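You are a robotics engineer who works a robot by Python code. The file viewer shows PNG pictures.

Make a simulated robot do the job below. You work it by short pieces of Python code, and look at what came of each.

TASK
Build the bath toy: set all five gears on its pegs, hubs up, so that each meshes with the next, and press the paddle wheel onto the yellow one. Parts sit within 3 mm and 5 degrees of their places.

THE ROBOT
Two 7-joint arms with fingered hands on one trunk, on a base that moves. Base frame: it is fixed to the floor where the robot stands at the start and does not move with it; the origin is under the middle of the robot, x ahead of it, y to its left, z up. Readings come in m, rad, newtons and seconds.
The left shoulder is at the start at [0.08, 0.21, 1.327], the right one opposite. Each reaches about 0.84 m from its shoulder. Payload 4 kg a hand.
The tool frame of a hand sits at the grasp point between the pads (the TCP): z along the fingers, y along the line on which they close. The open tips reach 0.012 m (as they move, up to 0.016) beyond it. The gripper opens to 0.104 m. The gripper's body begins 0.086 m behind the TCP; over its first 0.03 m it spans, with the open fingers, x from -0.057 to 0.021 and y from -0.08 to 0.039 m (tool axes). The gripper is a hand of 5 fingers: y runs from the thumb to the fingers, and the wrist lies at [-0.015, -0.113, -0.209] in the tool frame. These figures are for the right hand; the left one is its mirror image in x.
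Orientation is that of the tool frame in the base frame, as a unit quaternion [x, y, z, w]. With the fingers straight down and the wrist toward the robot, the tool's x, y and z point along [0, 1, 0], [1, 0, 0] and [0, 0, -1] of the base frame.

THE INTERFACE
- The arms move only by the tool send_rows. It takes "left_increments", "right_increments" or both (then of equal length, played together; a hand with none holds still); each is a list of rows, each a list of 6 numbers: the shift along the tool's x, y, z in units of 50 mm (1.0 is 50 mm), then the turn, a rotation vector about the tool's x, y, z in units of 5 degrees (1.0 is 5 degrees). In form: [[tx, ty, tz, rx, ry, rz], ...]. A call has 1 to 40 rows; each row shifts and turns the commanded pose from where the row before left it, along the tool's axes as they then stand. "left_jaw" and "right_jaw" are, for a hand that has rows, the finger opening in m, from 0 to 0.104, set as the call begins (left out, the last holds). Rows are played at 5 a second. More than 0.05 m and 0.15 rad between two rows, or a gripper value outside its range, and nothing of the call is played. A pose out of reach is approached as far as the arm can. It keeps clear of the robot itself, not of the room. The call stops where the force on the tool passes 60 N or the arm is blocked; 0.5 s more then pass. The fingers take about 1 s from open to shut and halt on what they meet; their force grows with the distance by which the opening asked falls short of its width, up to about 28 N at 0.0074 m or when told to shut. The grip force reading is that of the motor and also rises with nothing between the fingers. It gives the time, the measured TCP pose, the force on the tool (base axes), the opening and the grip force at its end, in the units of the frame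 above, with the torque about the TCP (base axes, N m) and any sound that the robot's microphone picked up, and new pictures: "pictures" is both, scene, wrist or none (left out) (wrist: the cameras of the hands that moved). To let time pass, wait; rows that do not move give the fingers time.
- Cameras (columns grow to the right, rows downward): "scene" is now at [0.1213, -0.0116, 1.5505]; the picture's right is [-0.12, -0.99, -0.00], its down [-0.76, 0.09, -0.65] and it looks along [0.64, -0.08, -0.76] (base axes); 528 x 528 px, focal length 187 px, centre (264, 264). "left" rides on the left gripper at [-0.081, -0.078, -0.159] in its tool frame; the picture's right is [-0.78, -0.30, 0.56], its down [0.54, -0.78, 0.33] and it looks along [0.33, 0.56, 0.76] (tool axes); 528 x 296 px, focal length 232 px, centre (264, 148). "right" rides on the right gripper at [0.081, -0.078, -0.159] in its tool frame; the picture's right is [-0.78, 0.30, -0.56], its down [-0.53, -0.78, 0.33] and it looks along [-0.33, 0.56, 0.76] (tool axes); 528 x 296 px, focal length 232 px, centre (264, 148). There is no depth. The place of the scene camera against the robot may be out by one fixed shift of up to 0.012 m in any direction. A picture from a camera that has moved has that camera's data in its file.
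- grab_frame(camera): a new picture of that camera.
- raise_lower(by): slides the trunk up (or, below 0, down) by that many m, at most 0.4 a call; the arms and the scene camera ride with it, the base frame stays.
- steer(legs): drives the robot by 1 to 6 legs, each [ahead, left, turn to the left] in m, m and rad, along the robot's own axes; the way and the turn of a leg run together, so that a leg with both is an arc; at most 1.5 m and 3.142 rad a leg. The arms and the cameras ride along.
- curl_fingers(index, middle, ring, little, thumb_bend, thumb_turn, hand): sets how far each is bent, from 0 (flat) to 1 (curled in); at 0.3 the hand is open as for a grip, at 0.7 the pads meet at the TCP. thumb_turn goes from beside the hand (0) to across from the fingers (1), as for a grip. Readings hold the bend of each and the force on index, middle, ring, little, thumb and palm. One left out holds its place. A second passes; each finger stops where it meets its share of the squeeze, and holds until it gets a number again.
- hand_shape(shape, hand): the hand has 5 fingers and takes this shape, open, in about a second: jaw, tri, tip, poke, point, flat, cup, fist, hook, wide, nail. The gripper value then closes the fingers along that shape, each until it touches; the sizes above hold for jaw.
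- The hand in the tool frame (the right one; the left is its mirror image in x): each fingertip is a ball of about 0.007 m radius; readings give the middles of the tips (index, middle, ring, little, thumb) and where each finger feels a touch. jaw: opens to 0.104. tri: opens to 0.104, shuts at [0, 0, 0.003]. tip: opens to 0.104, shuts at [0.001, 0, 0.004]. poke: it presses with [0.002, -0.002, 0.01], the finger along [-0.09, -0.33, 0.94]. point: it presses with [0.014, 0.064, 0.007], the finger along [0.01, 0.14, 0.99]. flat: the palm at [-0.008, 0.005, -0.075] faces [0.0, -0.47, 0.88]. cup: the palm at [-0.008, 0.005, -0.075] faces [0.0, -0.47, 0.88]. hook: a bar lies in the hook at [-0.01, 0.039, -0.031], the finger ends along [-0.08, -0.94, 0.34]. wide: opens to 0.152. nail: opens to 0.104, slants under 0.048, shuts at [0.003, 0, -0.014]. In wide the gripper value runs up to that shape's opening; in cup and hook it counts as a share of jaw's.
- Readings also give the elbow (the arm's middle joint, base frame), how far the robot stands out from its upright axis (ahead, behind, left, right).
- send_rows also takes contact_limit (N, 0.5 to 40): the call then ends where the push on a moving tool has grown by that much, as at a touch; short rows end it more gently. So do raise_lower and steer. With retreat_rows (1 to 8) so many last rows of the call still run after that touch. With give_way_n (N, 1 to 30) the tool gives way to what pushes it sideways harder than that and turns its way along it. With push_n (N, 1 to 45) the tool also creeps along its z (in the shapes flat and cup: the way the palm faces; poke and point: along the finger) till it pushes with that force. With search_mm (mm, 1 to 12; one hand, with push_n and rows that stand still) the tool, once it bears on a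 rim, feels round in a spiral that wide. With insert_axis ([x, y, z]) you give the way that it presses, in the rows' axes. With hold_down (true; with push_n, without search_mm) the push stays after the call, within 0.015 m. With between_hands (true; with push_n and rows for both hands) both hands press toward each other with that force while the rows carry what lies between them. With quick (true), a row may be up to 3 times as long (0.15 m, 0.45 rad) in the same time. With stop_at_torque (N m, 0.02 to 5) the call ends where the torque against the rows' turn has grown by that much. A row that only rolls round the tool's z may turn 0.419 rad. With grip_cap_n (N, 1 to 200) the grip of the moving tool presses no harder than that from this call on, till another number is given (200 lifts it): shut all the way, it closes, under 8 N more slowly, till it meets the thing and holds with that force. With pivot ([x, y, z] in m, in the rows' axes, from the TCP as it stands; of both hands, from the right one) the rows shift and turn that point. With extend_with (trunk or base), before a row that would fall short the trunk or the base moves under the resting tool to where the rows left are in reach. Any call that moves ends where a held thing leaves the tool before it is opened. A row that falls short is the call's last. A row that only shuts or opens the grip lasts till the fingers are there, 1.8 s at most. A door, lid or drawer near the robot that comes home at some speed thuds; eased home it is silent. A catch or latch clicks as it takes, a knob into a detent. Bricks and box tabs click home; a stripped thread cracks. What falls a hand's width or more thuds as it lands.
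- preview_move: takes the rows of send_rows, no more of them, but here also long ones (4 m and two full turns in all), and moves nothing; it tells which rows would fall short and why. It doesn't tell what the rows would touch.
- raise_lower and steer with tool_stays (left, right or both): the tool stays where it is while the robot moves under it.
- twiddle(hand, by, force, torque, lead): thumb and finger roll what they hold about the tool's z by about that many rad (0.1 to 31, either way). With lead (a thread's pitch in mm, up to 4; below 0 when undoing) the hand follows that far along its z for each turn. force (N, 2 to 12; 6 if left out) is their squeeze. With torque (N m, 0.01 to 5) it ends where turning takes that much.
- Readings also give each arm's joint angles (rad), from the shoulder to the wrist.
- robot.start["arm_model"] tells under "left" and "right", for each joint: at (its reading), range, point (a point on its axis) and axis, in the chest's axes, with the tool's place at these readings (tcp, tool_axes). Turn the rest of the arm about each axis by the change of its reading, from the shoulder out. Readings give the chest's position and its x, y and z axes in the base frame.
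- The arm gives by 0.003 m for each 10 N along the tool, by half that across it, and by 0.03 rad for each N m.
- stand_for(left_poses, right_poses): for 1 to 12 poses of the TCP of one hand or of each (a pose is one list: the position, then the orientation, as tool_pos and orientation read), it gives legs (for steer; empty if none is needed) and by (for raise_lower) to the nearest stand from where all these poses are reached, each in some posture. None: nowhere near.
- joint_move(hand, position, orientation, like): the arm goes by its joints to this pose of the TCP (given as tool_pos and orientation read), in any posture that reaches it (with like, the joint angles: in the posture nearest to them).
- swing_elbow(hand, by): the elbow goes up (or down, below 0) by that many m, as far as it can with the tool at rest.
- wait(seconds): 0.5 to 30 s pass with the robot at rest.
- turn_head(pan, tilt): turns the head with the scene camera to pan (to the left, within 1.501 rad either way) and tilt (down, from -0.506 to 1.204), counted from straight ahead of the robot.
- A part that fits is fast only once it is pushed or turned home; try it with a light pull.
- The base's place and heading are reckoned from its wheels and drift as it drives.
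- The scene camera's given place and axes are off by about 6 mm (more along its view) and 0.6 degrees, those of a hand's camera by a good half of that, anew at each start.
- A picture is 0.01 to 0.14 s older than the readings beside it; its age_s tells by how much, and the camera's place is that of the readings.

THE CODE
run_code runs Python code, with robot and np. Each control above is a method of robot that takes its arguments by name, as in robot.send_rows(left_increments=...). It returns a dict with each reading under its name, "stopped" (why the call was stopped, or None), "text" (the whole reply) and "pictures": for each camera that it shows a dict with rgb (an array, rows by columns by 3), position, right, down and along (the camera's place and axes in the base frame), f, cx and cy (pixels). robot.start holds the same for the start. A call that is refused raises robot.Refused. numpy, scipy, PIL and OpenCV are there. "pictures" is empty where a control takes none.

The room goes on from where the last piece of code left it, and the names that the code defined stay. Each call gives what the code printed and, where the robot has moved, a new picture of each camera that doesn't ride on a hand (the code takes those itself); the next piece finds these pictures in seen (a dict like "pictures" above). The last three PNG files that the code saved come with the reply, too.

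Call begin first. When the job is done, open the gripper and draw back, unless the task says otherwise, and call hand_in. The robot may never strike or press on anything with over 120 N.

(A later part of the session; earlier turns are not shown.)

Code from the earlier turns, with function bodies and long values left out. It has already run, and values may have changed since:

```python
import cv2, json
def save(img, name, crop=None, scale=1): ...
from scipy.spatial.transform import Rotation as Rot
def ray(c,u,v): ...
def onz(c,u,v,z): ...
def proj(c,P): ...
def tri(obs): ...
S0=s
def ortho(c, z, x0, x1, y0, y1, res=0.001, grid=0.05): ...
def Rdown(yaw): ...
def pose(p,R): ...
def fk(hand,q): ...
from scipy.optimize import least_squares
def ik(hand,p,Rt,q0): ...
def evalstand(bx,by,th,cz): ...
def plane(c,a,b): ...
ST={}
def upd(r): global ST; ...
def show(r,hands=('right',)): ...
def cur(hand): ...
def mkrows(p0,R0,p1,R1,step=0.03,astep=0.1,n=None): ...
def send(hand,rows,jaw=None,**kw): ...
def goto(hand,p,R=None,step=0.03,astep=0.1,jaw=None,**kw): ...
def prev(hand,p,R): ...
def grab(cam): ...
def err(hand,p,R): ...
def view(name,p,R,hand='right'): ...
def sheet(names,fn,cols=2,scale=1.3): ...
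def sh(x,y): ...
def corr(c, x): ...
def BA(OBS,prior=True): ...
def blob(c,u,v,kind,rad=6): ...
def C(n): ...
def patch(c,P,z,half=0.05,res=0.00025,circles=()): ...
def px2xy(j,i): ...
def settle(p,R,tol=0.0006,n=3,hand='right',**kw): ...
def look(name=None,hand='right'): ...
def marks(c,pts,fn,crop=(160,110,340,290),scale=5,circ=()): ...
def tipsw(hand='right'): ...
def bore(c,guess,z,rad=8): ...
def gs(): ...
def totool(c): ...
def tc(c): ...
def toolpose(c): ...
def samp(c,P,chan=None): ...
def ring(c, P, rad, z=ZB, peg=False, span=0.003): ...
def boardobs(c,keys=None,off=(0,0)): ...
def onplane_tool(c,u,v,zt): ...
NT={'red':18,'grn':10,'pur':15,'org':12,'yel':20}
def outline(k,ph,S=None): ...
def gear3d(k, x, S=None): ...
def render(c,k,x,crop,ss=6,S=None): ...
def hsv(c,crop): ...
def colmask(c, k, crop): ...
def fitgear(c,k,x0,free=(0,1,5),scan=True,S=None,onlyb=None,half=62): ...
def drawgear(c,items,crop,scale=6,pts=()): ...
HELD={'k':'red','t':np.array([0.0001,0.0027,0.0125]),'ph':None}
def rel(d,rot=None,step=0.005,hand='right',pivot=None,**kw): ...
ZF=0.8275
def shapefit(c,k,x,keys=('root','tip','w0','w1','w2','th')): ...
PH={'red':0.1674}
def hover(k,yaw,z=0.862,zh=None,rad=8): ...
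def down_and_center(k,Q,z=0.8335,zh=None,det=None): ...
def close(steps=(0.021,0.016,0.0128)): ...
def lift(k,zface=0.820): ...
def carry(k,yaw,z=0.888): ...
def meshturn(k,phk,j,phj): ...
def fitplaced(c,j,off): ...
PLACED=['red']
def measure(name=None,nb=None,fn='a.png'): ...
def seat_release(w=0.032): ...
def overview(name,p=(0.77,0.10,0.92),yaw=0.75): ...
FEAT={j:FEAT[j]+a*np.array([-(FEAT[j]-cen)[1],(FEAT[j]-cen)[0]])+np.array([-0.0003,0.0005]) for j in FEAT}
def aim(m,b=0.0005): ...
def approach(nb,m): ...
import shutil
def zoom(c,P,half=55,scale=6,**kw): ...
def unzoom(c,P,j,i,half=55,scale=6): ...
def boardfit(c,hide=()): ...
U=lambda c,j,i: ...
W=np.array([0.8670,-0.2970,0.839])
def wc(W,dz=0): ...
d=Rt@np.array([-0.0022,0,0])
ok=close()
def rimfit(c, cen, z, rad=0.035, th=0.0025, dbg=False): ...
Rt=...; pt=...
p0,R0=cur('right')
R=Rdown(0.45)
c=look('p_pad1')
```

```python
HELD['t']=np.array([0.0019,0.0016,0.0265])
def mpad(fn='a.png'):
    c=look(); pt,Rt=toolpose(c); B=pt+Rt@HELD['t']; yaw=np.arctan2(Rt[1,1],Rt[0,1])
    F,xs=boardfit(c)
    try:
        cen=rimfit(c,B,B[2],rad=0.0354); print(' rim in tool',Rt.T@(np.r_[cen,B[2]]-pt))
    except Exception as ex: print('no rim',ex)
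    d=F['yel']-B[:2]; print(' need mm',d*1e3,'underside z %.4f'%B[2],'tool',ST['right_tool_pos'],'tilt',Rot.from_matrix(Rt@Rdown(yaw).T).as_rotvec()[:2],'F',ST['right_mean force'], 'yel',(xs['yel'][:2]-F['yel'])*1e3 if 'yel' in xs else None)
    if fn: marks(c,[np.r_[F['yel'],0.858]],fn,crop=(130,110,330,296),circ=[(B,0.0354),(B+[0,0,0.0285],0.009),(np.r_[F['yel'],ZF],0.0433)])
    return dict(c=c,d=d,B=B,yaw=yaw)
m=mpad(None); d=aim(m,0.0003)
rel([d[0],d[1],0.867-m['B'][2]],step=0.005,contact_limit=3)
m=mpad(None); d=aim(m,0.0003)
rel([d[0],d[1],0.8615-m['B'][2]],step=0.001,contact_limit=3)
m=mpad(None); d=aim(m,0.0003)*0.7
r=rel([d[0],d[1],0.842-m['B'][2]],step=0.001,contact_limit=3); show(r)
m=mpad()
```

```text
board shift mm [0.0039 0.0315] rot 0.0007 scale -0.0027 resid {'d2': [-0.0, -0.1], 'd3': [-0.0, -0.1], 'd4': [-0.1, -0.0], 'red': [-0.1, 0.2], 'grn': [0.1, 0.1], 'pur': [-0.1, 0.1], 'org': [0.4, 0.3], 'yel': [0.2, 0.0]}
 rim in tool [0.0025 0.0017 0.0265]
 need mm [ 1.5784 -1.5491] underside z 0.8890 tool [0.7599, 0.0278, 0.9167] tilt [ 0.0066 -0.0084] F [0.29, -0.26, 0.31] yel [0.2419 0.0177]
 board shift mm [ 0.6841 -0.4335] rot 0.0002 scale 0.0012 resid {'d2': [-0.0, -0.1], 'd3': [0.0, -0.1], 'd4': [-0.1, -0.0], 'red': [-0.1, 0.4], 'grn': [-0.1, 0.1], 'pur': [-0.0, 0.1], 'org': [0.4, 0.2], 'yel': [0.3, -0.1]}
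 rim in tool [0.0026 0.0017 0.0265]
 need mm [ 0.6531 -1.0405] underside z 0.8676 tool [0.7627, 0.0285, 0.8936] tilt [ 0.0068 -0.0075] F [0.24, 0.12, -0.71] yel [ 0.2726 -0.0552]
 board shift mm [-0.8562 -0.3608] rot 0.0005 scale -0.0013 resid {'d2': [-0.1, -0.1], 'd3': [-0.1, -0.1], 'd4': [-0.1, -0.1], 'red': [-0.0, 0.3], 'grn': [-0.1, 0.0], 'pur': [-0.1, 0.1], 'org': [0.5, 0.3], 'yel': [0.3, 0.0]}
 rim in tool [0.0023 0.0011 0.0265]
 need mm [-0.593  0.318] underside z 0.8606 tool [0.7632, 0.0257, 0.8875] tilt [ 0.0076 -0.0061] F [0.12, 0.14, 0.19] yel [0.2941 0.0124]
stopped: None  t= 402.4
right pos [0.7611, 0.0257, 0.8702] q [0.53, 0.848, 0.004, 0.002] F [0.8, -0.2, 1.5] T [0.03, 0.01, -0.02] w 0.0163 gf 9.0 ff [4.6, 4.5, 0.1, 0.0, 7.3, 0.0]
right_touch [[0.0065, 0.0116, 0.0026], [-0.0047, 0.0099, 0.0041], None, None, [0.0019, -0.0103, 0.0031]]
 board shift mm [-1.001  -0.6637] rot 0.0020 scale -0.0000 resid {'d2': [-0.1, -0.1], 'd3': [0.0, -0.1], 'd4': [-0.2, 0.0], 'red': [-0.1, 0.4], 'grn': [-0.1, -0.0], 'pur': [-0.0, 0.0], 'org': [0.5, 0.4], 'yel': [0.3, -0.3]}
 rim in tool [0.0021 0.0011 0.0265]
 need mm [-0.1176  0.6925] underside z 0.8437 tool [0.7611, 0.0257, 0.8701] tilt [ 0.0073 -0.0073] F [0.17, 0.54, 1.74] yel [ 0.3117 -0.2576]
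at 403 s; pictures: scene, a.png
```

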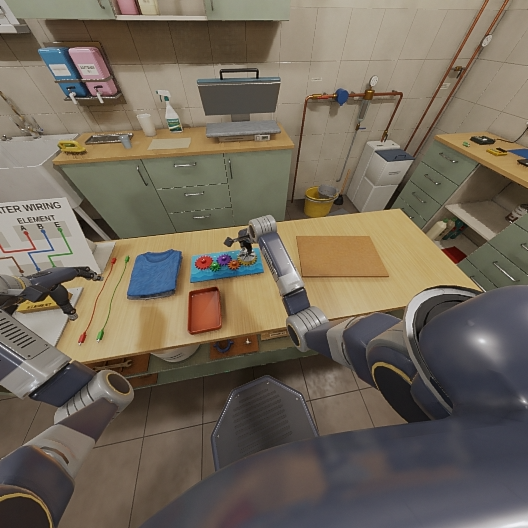

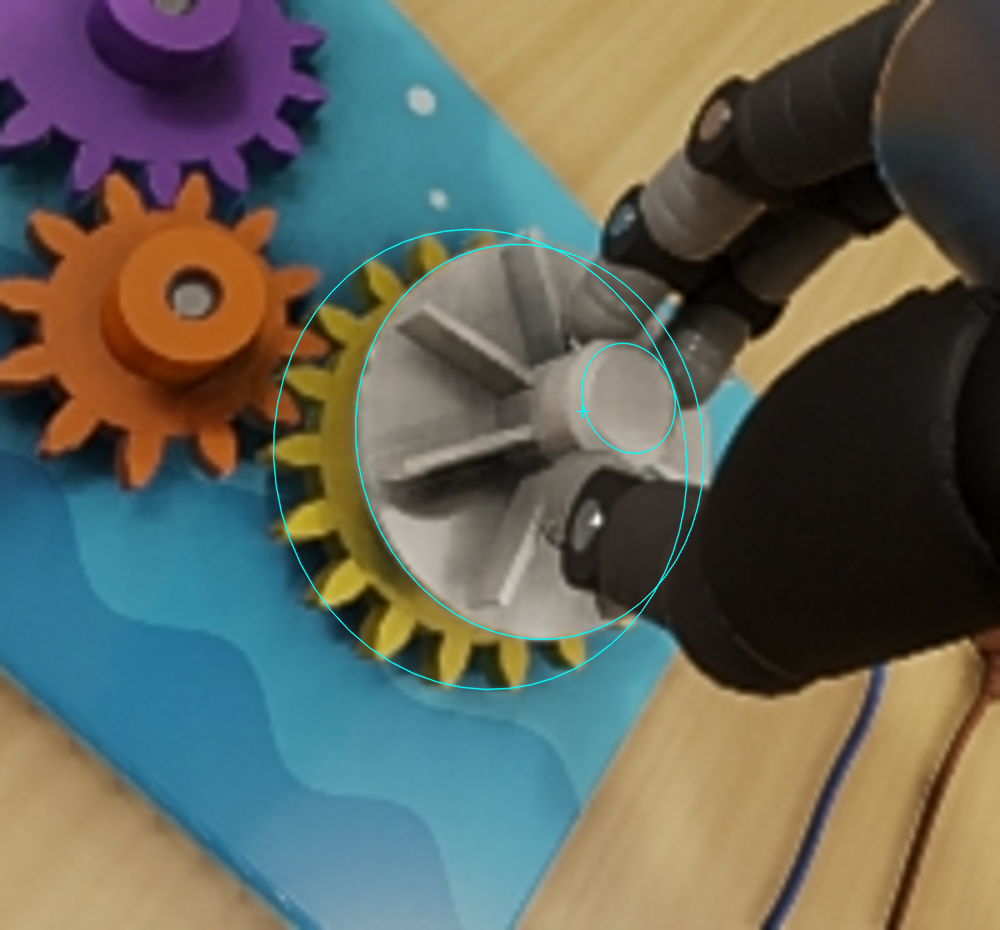

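```python
def extra(r): print([l for l in r['text'].split('\n') if not l.startswith(('left','right','chest','head','robot','stands','trunk'))])
r=send('right',[[0]*6]*8,push_n=7); show(r); extra(r); print(r.get('right_mean force')); gs()
m=mpad()
```

```text
stopped: None  t= 404.7
right pos [0.7628, 0.0262, 0.8693] q [0.53, 0.848, 0.005, 0.001] F [-0.8, -0.2, 6.7] T [-0.02, 0.02, -0.01] w 0.0168 gf 17.0 ff [8.7, 8.6, 0.0, 0.0, 17.0, 0.1]
right_touch [[0.0056, 0.0117, 0.0027], [-0.0048, 0.0095, 0.0042], None, None, [0.0003, -0.0119, 0.0052]]
heard snap
['time: 404.7', 'heard: snap']
[-0.26, -0.09, 6.11]
w 0.0168 gf 17.0 ff [8.7, 8.6, 0.0, 0.0, 17.0, 0.1] tips [[0.0083, 0.0152, 0.0026], [-0.0086, 0.0131, 0.0029], [-0.0019, -0.016, 0.0014]]
 board shift mm [-1.0066 -0.7158] rot 0.0020 scale 0.0002 resid {'d2': [-0.0, -0.1], 'd3': [-0.1, -0.1], 'd4': [-0.2, -0.0], 'red': [-0.1, 0.4], 'grn': [-0.1, -0.1], 'pur': [-0.1, 0.0], 'org': [0.5, 0.4], 'yel': [0.4, -0.3]}
 rim in tool [0.0019 0.0012 0.0265]
 need mm [-0.2648  0.0805] underside z 0.8434 tool [0.7628, 0.0262, 0.8693] tilt [ 0.0076 -0.0081] F [-0.67, -0.66, 6.72] yel [ 0.4292 -0.2647]
at 405 s; pictures: scene, a.png
```

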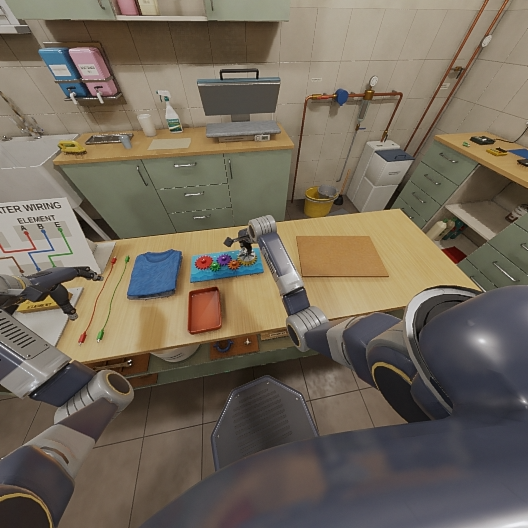

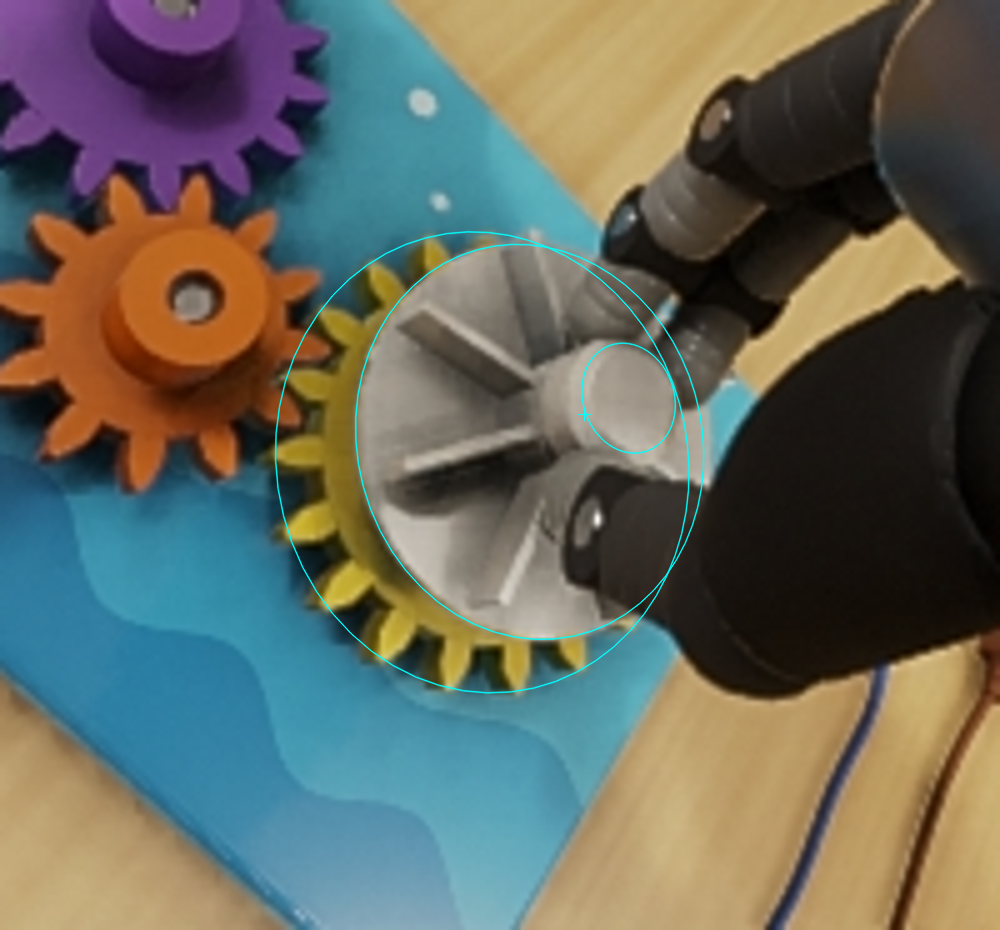

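```python
F0,xs0=boardfit(m['c'])
r=rel([0,0,0.0015],step=0.0008); r=upd(robot.wait(seconds=0.5)); print(r['right_mean force'])
p0,R0=cur('right'); rows=mkrows(p0,R0,p0,Rot.from_rotvec([0,0,0.21]).as_matrix()@R0,n=14)
r=send('right',rows,pivot=[0.0018,0.0013,0.0265],contact_limit=6); show(r); extra(r)
for j,dn in (('yel',1),('org',-20/12),('pur',20/15),('grn',-2),('red',20/18)): PH[j]=xs0[j][5]+0.19*dn
m=mpad(); F1,xs1=boardfit(m['c'])
for j in xs1: 
    pit=2*np.pi/NT[j]; dn={'yel':1,'org':-20/12,'pur':20/15,'grn':-2,'red':20/18}[j]
    dd=xs1[j][5]-xs0[j][5]; print(j,'turned %.3f (pitch %.3f), ideal %.3f'%(dd,pit,0.21*dn))
```

```text
board shift mm [-1.0066 -0.7158] rot 0.0020 scale 0.0002 resid {'d2': [-0.0, -0.1], 'd3': [-0.1, -0.1], 'd4': [-0.2, -0.0], 'red': [-0.1, 0.4], 'grn': [-0.1, -0.1], 'pur': [-0.1, 0.0], 'org': [0.5, 0.4], 'yel': [0.4, -0.3]}
[-0.01, 0.16, 4.47]
stopped: None  t= 409.7
right pos [0.764, 0.0265, 0.8698] q [0.441, 0.898, 0.006, 0.001] F [0.1, 0.0, 4.1] T [0.0, 0.04, -0.01] w 0.0163 gf 12.2 ff [8.2, 7.8, 0.0, 0.1, 14.5, 0.0]
right_touch [[0.0061, 0.0114, 0.0048], [-0.0045, 0.0109, 0.0037], None, None, [0.0011, -0.011, 0.004]]
['time: 409.7']
 board shift mm [-1.3698 -1.1821] rot 0.0017 scale -0.0055 resid {'d2': [-0.1, -0.2], 'd3': [-0.1, -0.2], 'd4': [-0.1, -0.0], 'red': [-0.1, 0.3], 'grn': [-0.2, -0.0], 'pur': [0.3, 0.0], 'org': [0.1, 0.4], 'yel': [0.5, 0.4]}
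 rim in tool [0.0024 0.0011 0.0265]
 need mm [-1.0504 -0.1395] underside z 0.8427 tool [0.764, 0.0267, 0.8698] tilt [ 0.0084 -0.0086] F [-0.29, 0.7, 4.57] yel [0.5333 0.3845]
 board shift mm [-1.3698 -1.1821] rot 0.0017 scale -0.0055 resid {'d2': [-0.1, -0.2], 'd3': [-0.1, -0.2], 'd4': [-0.1, -0.0], 'red': [-0.1, 0.3], 'grn': [-0.2, -0.0], 'pur': [0.3, 0.0], 'org': [0.1, 0.4], 'yel': [0.5, 0.4]}
red turned 0.347 (pitch 0.349), ideal 0.233
grn turned -0.005 (pitch 0.628), ideal -0.420
pur turned 0.479 (pitch 0.419), ideal 0.280
org turned -0.217 (pitch 0.524), ideal -0.350
yel turned 0.498 (pitch 0.314), ideal 0.210
at 410 s; pictures: scene, a.png
```

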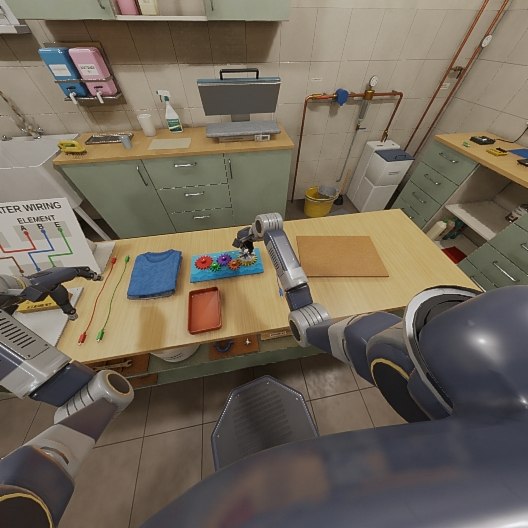

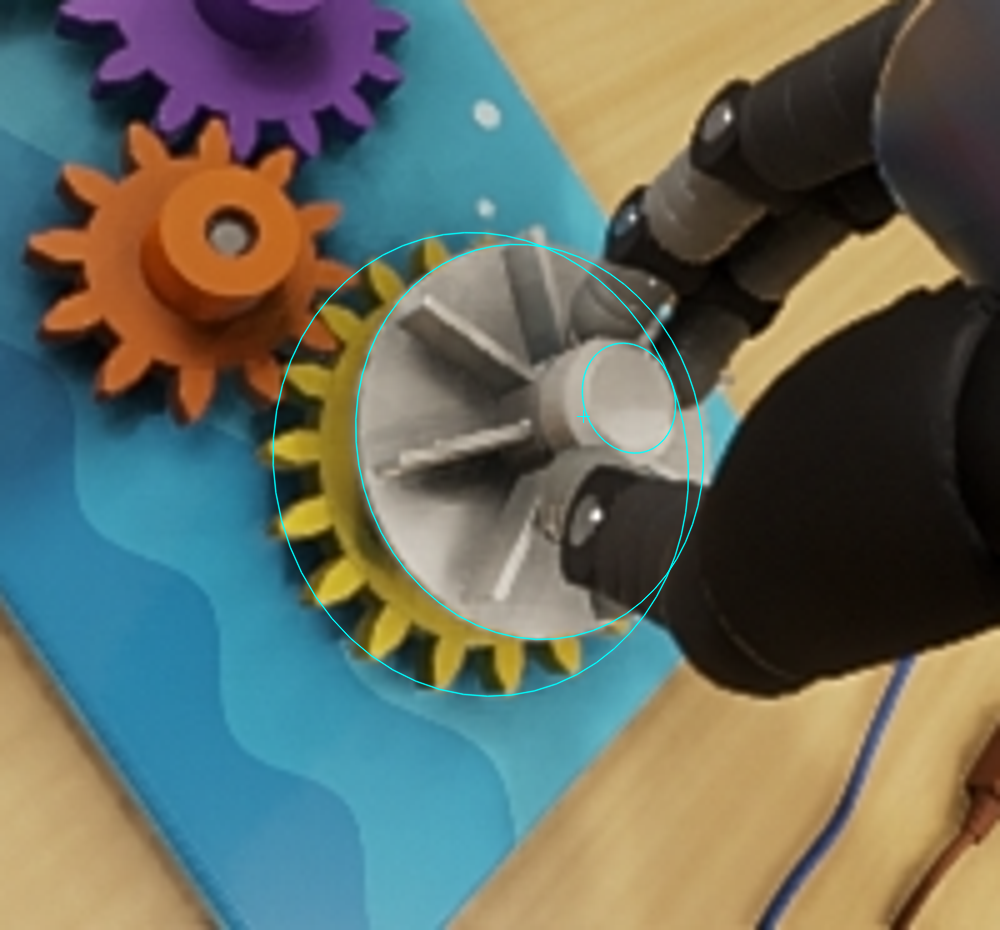

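```python
p0,R0=cur('right'); rows=mkrows(p0,R0,p0,Rot.from_rotvec([0,0,0.2]).as_matrix()@R0,n=14)
r=send('right',rows,pivot=[0.0018,0.0013,0.0265],contact_limit=6); show(r); extra(r)
m=mpad(None); F2,xs2=boardfit(m['c'])
for j in xs2:
    pit=2*np.pi/NT[j]; dn={'yel':1,'org':-20/12,'pur':20/15,'grn':-2,'red':20/18}[j]
    dd=(xs2[j][5]-xs1[j][5])*np.sign(dn); dd=((dd+0.03)%pit-0.03)*np.sign(dn); print(j,'turned %.3f ideal %.3f'%(dd,0.2*dn))
a=marks(m['c'],[],None,crop=(150,110,330,290),scale=4)
r=rel([0,0,0.006],step=0.001,contact_limit=7); show(r); extra(r)
m2=mpad(None); b=marks(m2['c'],[],None,crop=(150,110,330,290),scale=4)
save(np.hstack([a,b]),'a.png'); save(np.dstack([a[...,1],b[...,1],b[...,1]]),'b.png')
```

```text
stopped: None  t= 413.4
right pos [0.7639, 0.0261, 0.8696] q [0.347, 0.938, 0.004, 0.002] F [-0.1, -0.1, 4.3] T [0.03, 0.0, 0.01] w 0.0165 gf 15.1 ff [6.5, 5.8, 0.0, 0.0, 14.9, 0.0]
right_touch [[0.0057, 0.0104, 0.0036], [-0.0057, 0.0103, 0.0048], None, None, [0.0011, -0.0111, 0.0045]]
['time: 413.4']
 board shift mm [-0.6706 -1.4908] rot 0.0013 scale -0.0070 resid {'d2': [-0.3, -0.3], 'd3': [-0.1, -0.2], 'red': [0.4, 0.1], 'grn': [-0.5, 0.2], 'pur': [0.5, 0.3], 'org': [0.1, 0.4], 'yel': [0.6, 0.3]}
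 rim in tool [0.0024 0.0017 0.0265]
 need mm [-0.7951  0.3092] underside z 0.8423 tool [0.764, 0.026, 0.8696] tilt [ 0.0063 -0.0053] F [-0.12, 0.41, 5.17] yel [0.5916 0.3312]
 board shift mm [-0.6706 -1.4908] rot 0.0013 scale -0.0070 resid {'d2': [-0.3, -0.3], 'd3': [-0.1, -0.2], 'red': [0.4, 0.1], 'grn': [-0.5, 0.2], 'pur': [0.5, 0.3], 'org': [0.1, 0.4], 'yel': [0.6, 0.3]}
red turned 0.110 ideal 0.222
grn turned -0.371 ideal -0.400
pur turned 0.287 ideal 0.267
org turned -0.356 ideal -0.333
yel turned 0.206 ideal 0.200
stopped: None  t= 415.8
right pos [0.7645, 0.0248, 0.8725] q [0.347, 0.938, 0.003, 0.001] F [0.1, -0.6, -0.4] T [-0.01, 0.0, -0.02] w 0.0159 gf 8.3 ff [4.0, 3.8, 0.1, 0.1, 5.4, 0.1]
right_touch [[0.0067, 0.0113, 0.0028], [-0.005, 0.0096, 0.0042], None, None, [-0.0006, -0.0102, 0.0031]]
['time: 415.8']
 board shift mm [-0.7551 -0.9112] rot -0.0004 scale -0.0058 resid {'d2': [-0.2, -0.2], 'd3': [-0.0, -0.1], 'red': [0.3, 0.1], 'grn': [-0.4, -0.2], 'pur': [0.5, 0.5], 'org': [0.2, 0.4]}
 rim in tool [0.0026 0.0011 0.0265]
 need mm [-1.7167 -0.1441] underside z 0.8460 tool [0.7645, 0.0248, 0.8724] tilt [ 0.0046 -0.0049] F [-0.16, -0.11, -0.58] yel [1.9998 0.6897]
at 416 s; pictures: scene, a.png, b.png
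```

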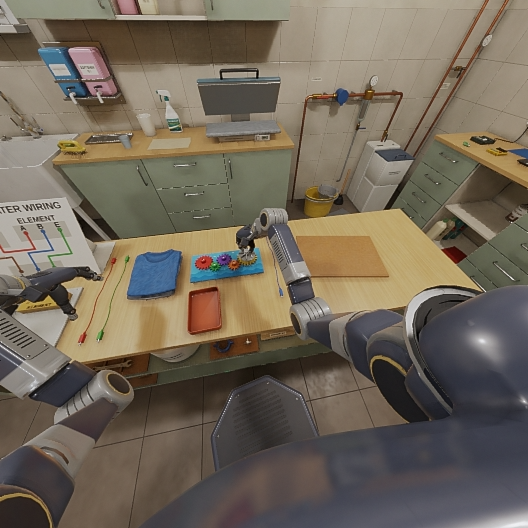

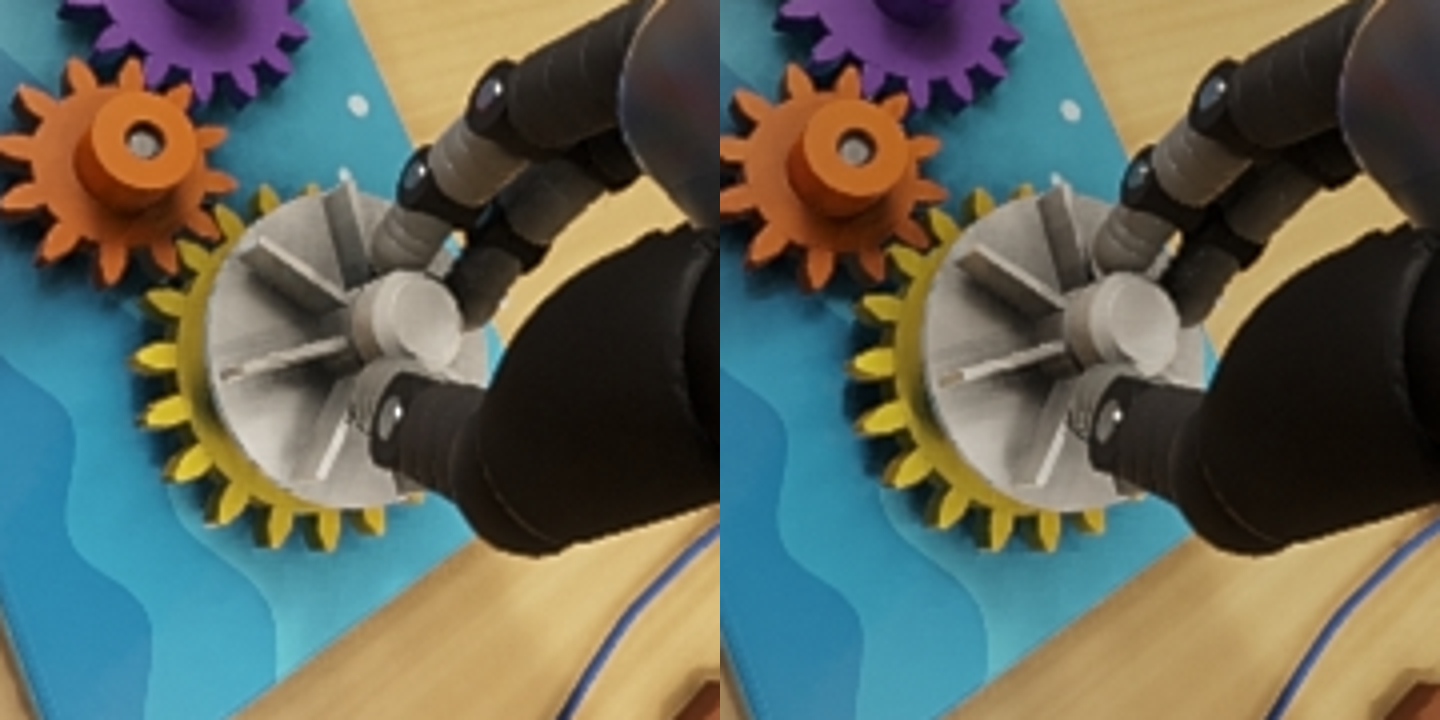

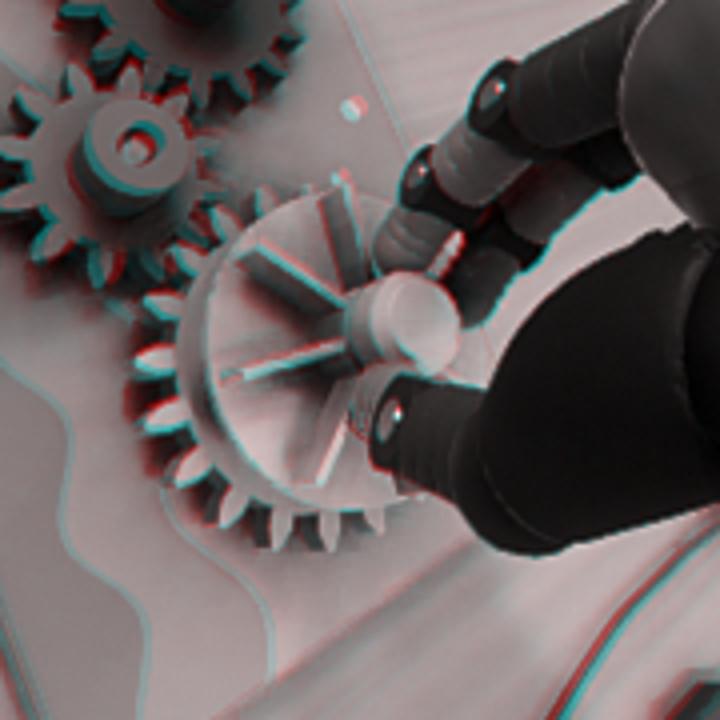

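```python
r=rel([0,0,-0.007],step=0.0008,contact_limit=3); show(r); extra(r)
send('right',[[0]*6]*5,jaw=0.036); gs(); rel([0,0,0.06],step=0.008,contact_limit=5)
for j in xs2: PH[j]=xs2[j][5]
c,F,xs=overview('s_pad',p=(0.80,0.02,0.94),yaw=0.6)
cen=rimfit(c,F['yel'],0.8435,rad=0.0354,dbg=True); print('wheel vs peg mm',(cen-F['yel'])*1e3)
```

```text
STOPPED: stopped in row 8 (right hand): the force on the tool changed by as much as was asked; the commanded pose now lies on the row's line, as far along as the tool got
stopped: stopped in row 8 (right hand): the force on the tool changed by as much as was asked; the commanded pose now lies on the row's line, as far along as the tool got  t= 418.4
right pos [0.7635, 0.0242, 0.8711] q [0.347, 0.938, 0.003, 0.001] F [0.0, 0.6, -0.1] T [0.02, 0.0, -0.02] w 0.0141 gf 11.9 ff [6.3, 6.3, 0.0, 0.0, 9.3, 0.0]
right_touch [[0.0058, 0.0122, 0.0037], [-0.0051, 0.01, 0.0037], None, None, [0.0017, -0.0084, 0.0032]]
['time: 418.4', "stopped in row 8 (right hand): the force on the tool changed by as much as was asked; the commanded pose now lies on the row's line, as far along as the tool got"]
w 0.0354 gf 0.0 ff [0.0, 0.1, 0.1, 0.0, 0.1, 0.0] tips [[0.0093, 0.0255, 0.0037], [-0.0087, 0.0252, 0.0037], [-0.0009, -0.0258, 0.0032]]
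 board shift mm [-0.4539 -0.3399] rot 0.0008 scale -0.0027 resid {'d2': [-0.1, -0.1], 'd3': [-0.0, -0.0], 'd4': [0.0, 0.0], 'red': [-0.1, -0.1], 'pur': [0.5, 0.4], 'org': [-0.3, 0.1], 'yel': [0.1, 0.1]}
red [0.7402 0.2104 0.8275 0.     0.     0.6569] [0.  0.2]
grn [0.7153 0.1608 0.8275 0.     0.     0.9083] [-0.9  0.9]
pur [0.7546 0.1281 0.8275 0.     0.     1.2327] [0.5 0.4]
org [0.7266 0.0817 0.8275 0.     0.     1.2244] [-0.2  0.2]
yel [0.7631 0.0291 0.8275 0.     0.     1.0583] [0.1 0.1]
mesh red grn 0.117
mesh grn pur -0.082
mesh pur org 0.092
mesh org yel -0.043
  rim 67 sd 0.86 free radius [0.7646 0.029  0.0364]
wheel vs peg mm [0.4121 0.1283]
at 425 s; pictures: scene, a.png, b.png
```

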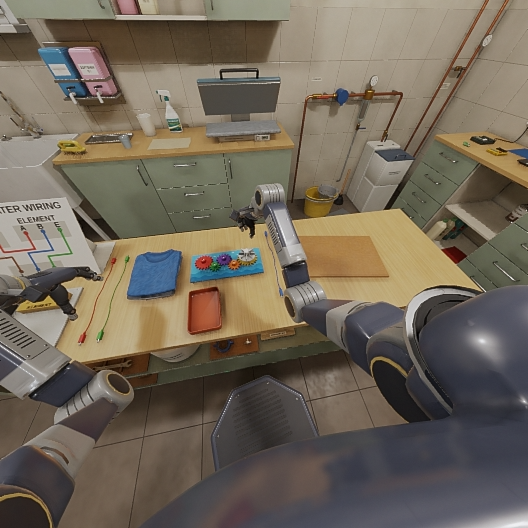

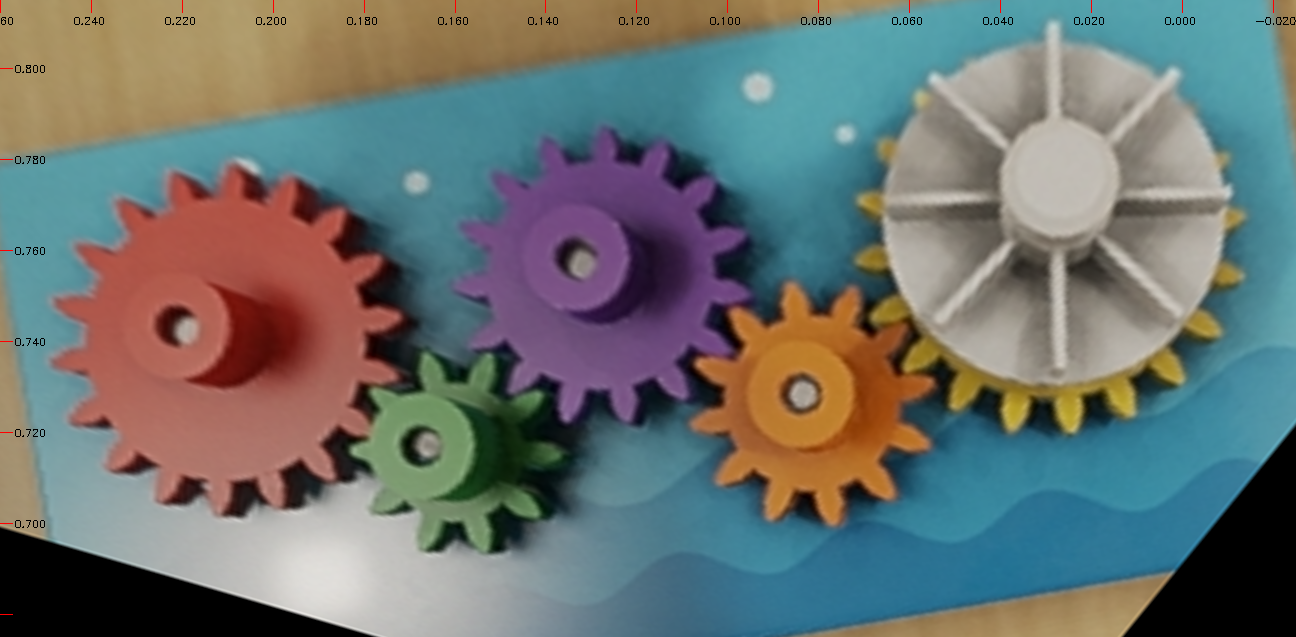

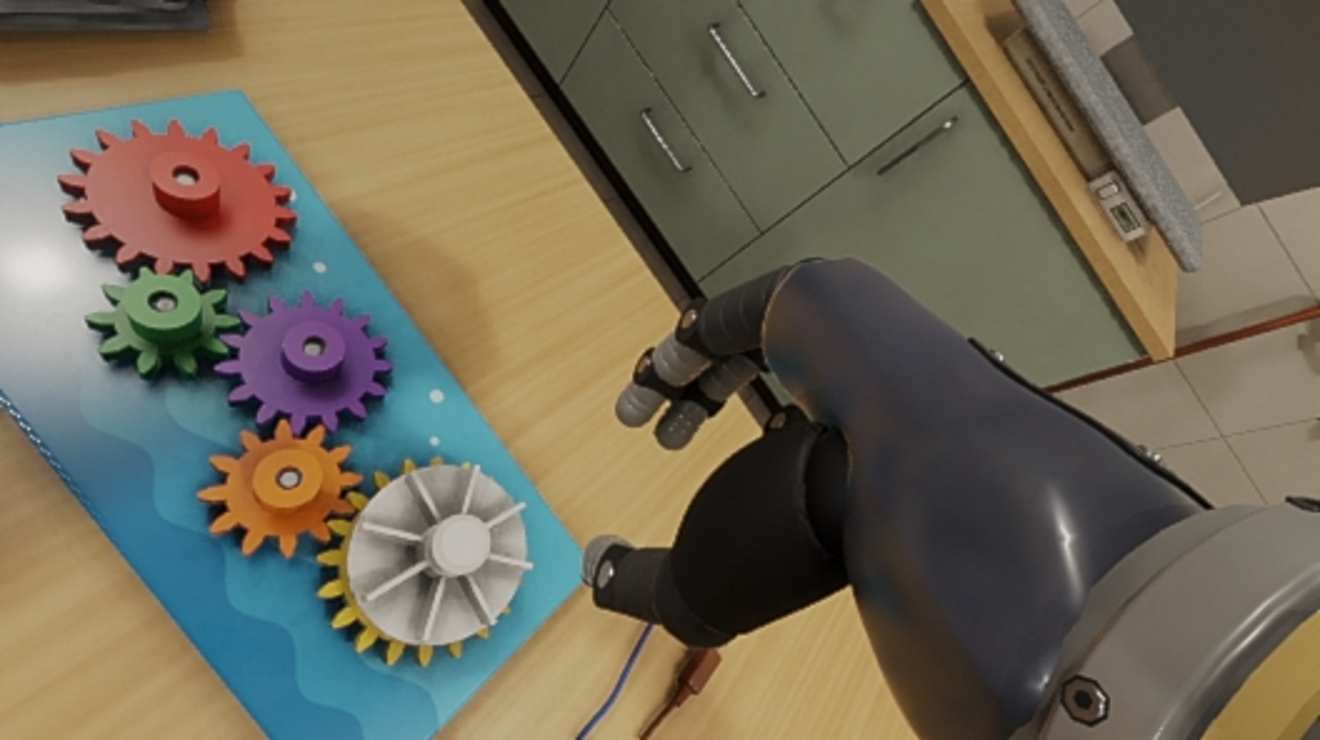

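```python
Rl=Rdown(0.75)@Rot.from_rotvec([-0.7,0,0]).as_matrix(); print(Rl[:,2])
goto('right',[0.72,-0.08,0.95],Rdown(0.6))
t=prev('right',[0.68,-0.05,0.895],Rl); print(t)
if 'every row' in t:
    r=goto('right',[0.68,-0.05,0.93],Rl,astep=0.07); print(r['right_elbow'])
    r=goto('right',[0.68,-0.05,0.89],Rl,step=0.01,contact_limit=5); print(r['right_elbow'])
    c=look('low1'); save(c,'b.png',scale=2.5)
    uv=np.array([proj(c,np.r_[FEAT[j],ZF]) for j in PLACED]); print(uv)
    cr=(int(max(uv[:,0].min()-50,0)),int(max(uv[:,1].min()-45,0)),int(uv[:,0].max()+55),int(min(uv[:,1].max()+40,296)))
    save(c,'a.png',cr,6)
```

```text
[ 0.4714  0.4391 -0.7648]
every row is in reach
right fingertips at the last pose, as now bent (base frame): [[0.69, -0.029, 0.908], [0.702, -0.043, 0.908], [0.667, -0.097, 0.933], [0.671, -0.108, 0.938], [0.667, -0.064, 0.876]]
[0.2404, -0.2278, 0.9279]
[0.2306, -0.2304, 0.9294]
[[138.3092  96.0616]
 [139.2155 111.9389]
 [173.1494 130.9936]
 [175.243  150.3582]
 [216.682  178.3048]]
at 432 s; pictures: scene, b.png, a.png
```

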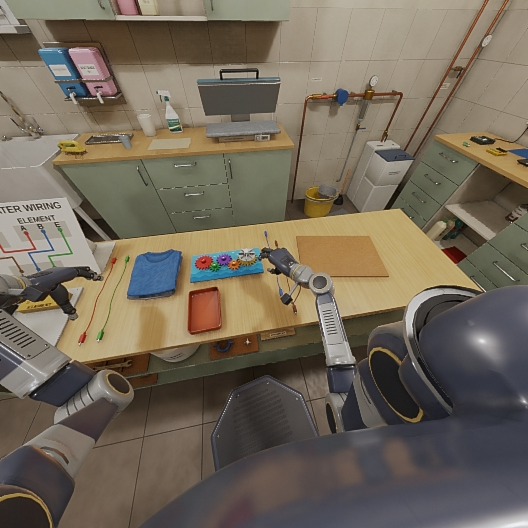

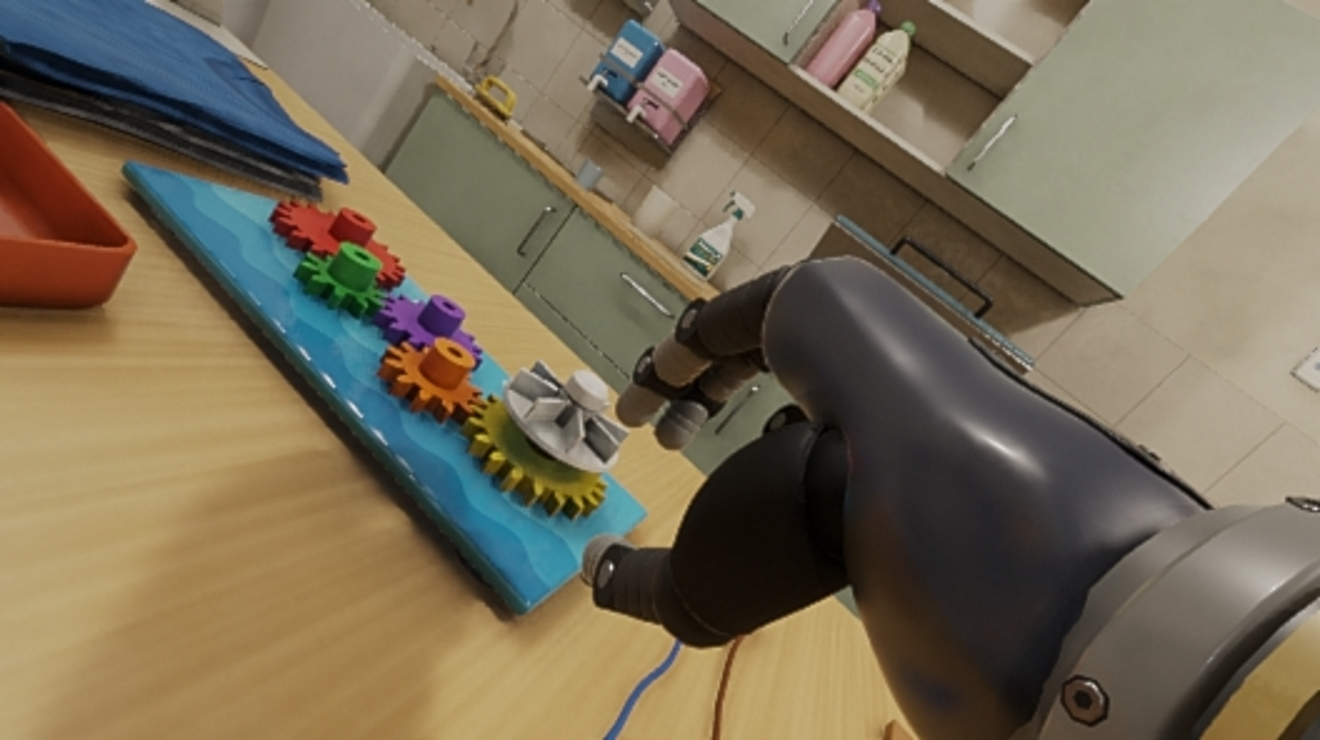

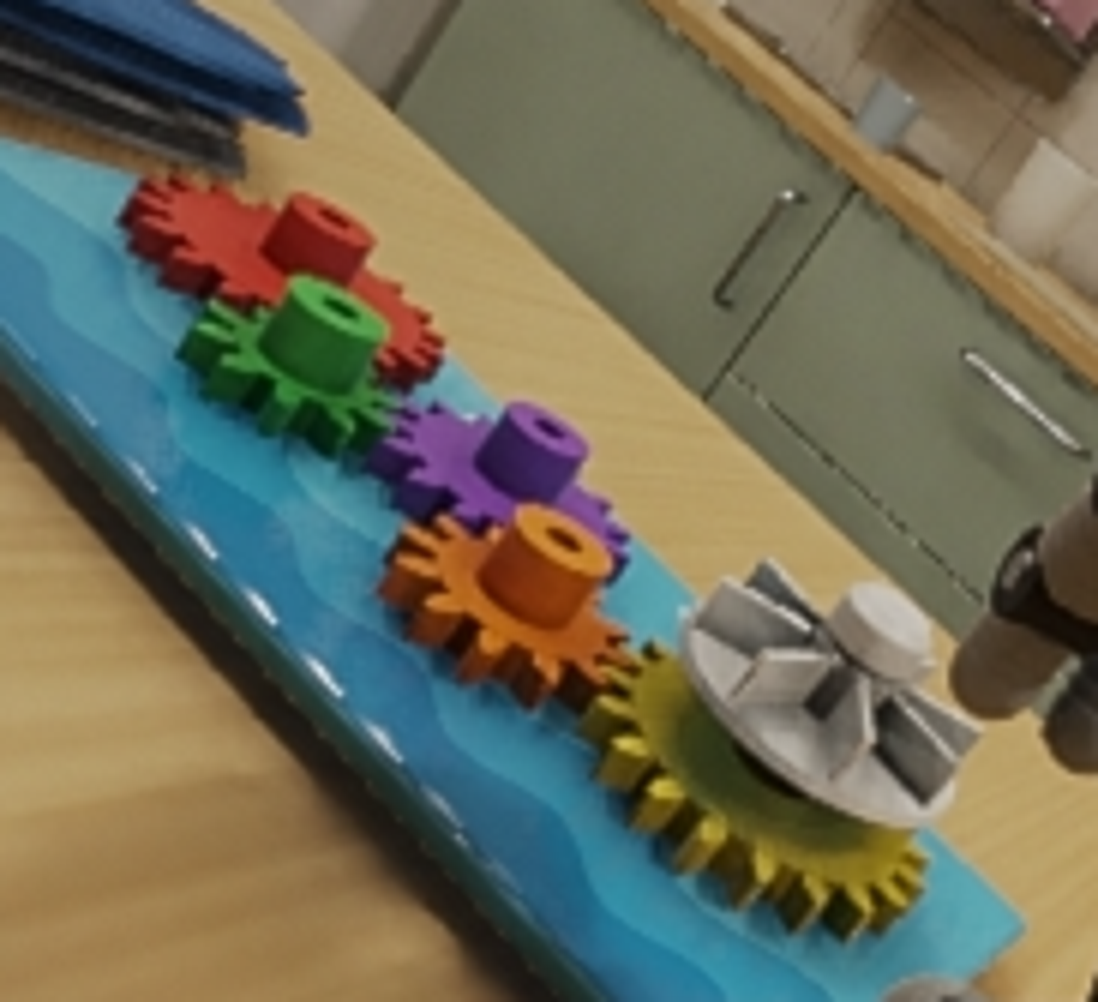

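```python
im=drawgear(c,[(j,np.r_[F[j]+[0.0004,0.0004],ZF,0,0,PH[j]]) for j in PLACED],cr,6)
a_=np.linspace(0,2*np.pi,80)
for z,rr in ((0.8435,0.0353),(0.8435+0.0285,0.009)):
    Q=np.c_[F['yel'][0]+0.0004+rr*np.cos(a_),F['yel'][1]+0.0004+rr*np.sin(a_),np.full(80,z)]
    cv2.polylines(im,[((proj(c,Q)-cr[:2])*6*16).astype(np.int32)],True,(0,255,255),1,cv2.LINE_AA,4)
save(im,'a.png')
goto('right',[0.66,-0.09,0.98],Rl,step=0.02)
r=goto('right',[0.55,-0.30,1.02],Rdown(0.1),astep=0.07); 
upd(robot.hand_shape(shape='jaw',hand='right')); r=send('right',[[0]*6]*3,jaw=0.104); show(r,('left','right'))
r=upd(robot.raise_lower(by=0.1))
r=goto('right',[0.45,-0.42,1.10],Rdown(0.0))
S1=grab('scene')
save(np.vstack([ortho(S0,0.81,0.3,1.1,-0.8,0.9,0.0014,0.1),ortho(S1,0.81,0.3,1.1,-0.8,0.9,0.0014,0.1)]),'b.png')
```

```text
stopped: None  t= 439.5
left pos [0.4993, 0.4517, 0.9787] q [0.708, 0.706, 0.001, -0.001] F [-0.7, 0.0, -0.9] T [0.03, 0.0, 0.0] w 0.1038 gf 0.1 ff [0.0, 0.0, 0.0, 0.1, 0.0, 0.0]
right pos [0.5482, -0.3001, 1.0199] q [0.672, 0.741, 0.002, -0.002] F [-0.3, 0.2, -1.4] T [-0.03, 0.04, 0.02] w 0.0992 gf 0.1 ff [0.0, 0.0, 0.1, 0.0, 0.0, 0.0]
at 442 s; pictures: scene, a.png, b.png
```

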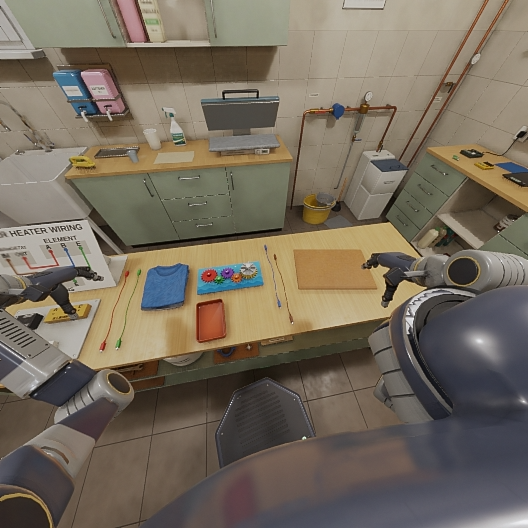

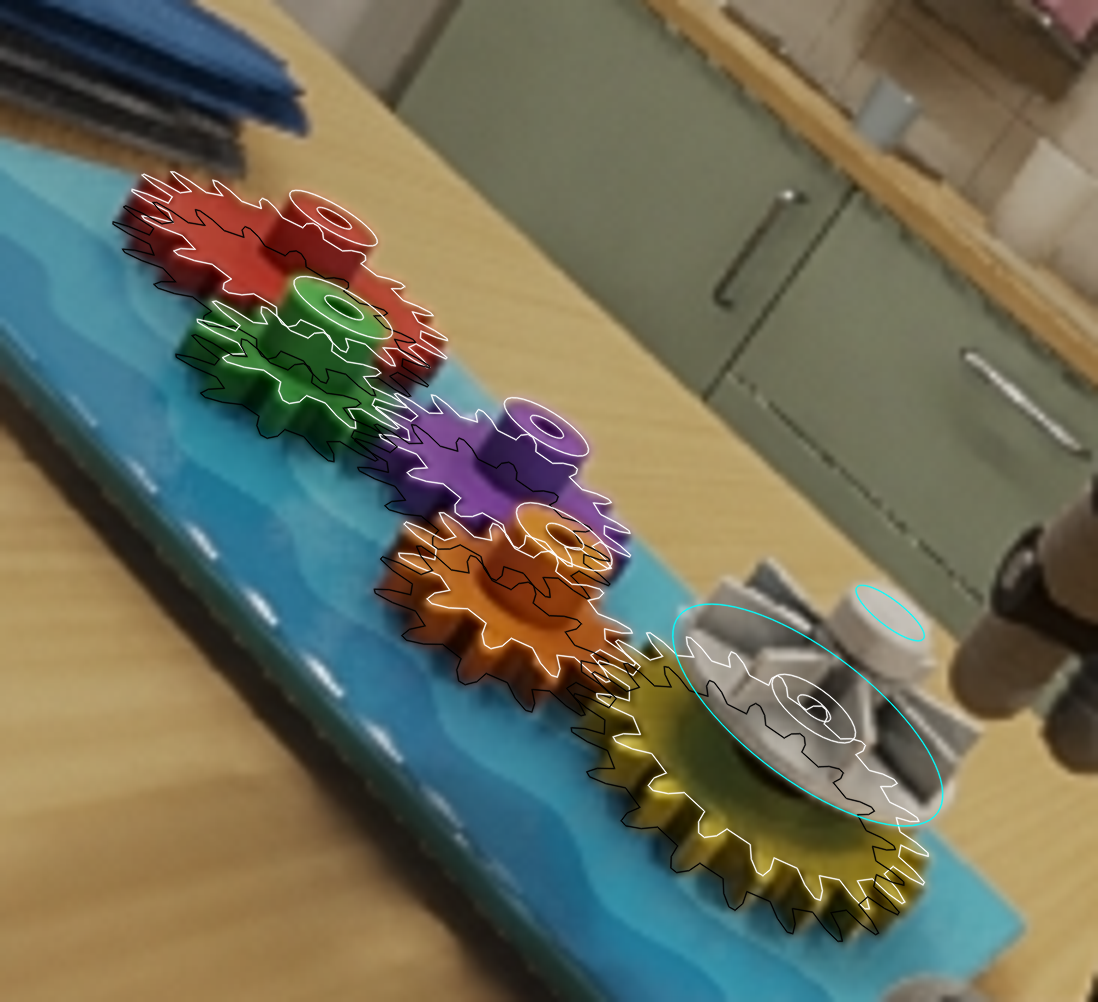

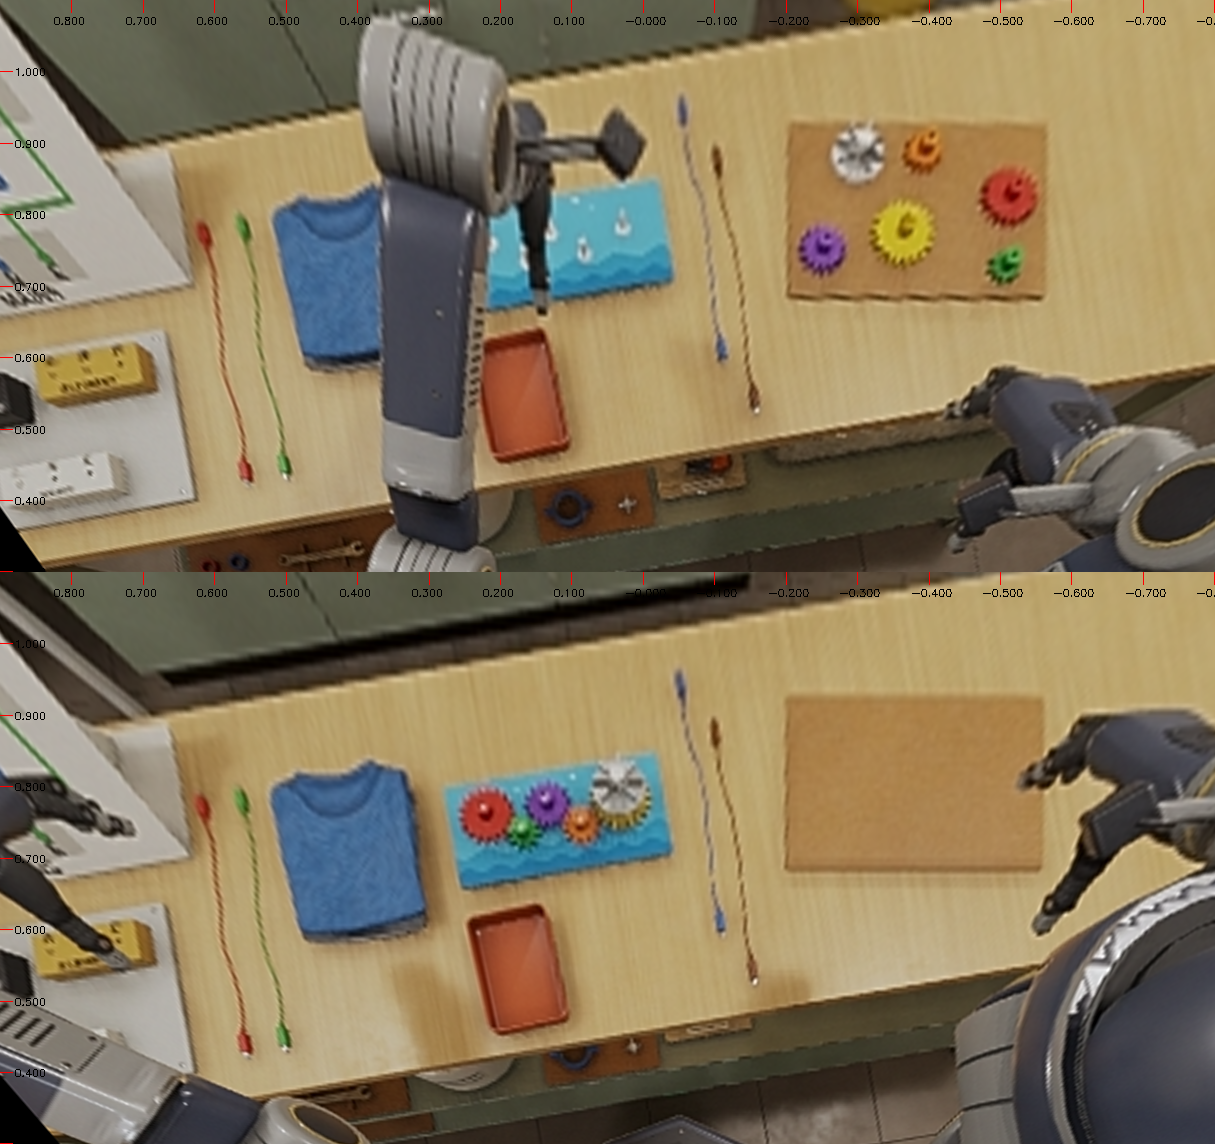

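Request:
hand_in()

```text
Handed in.
```

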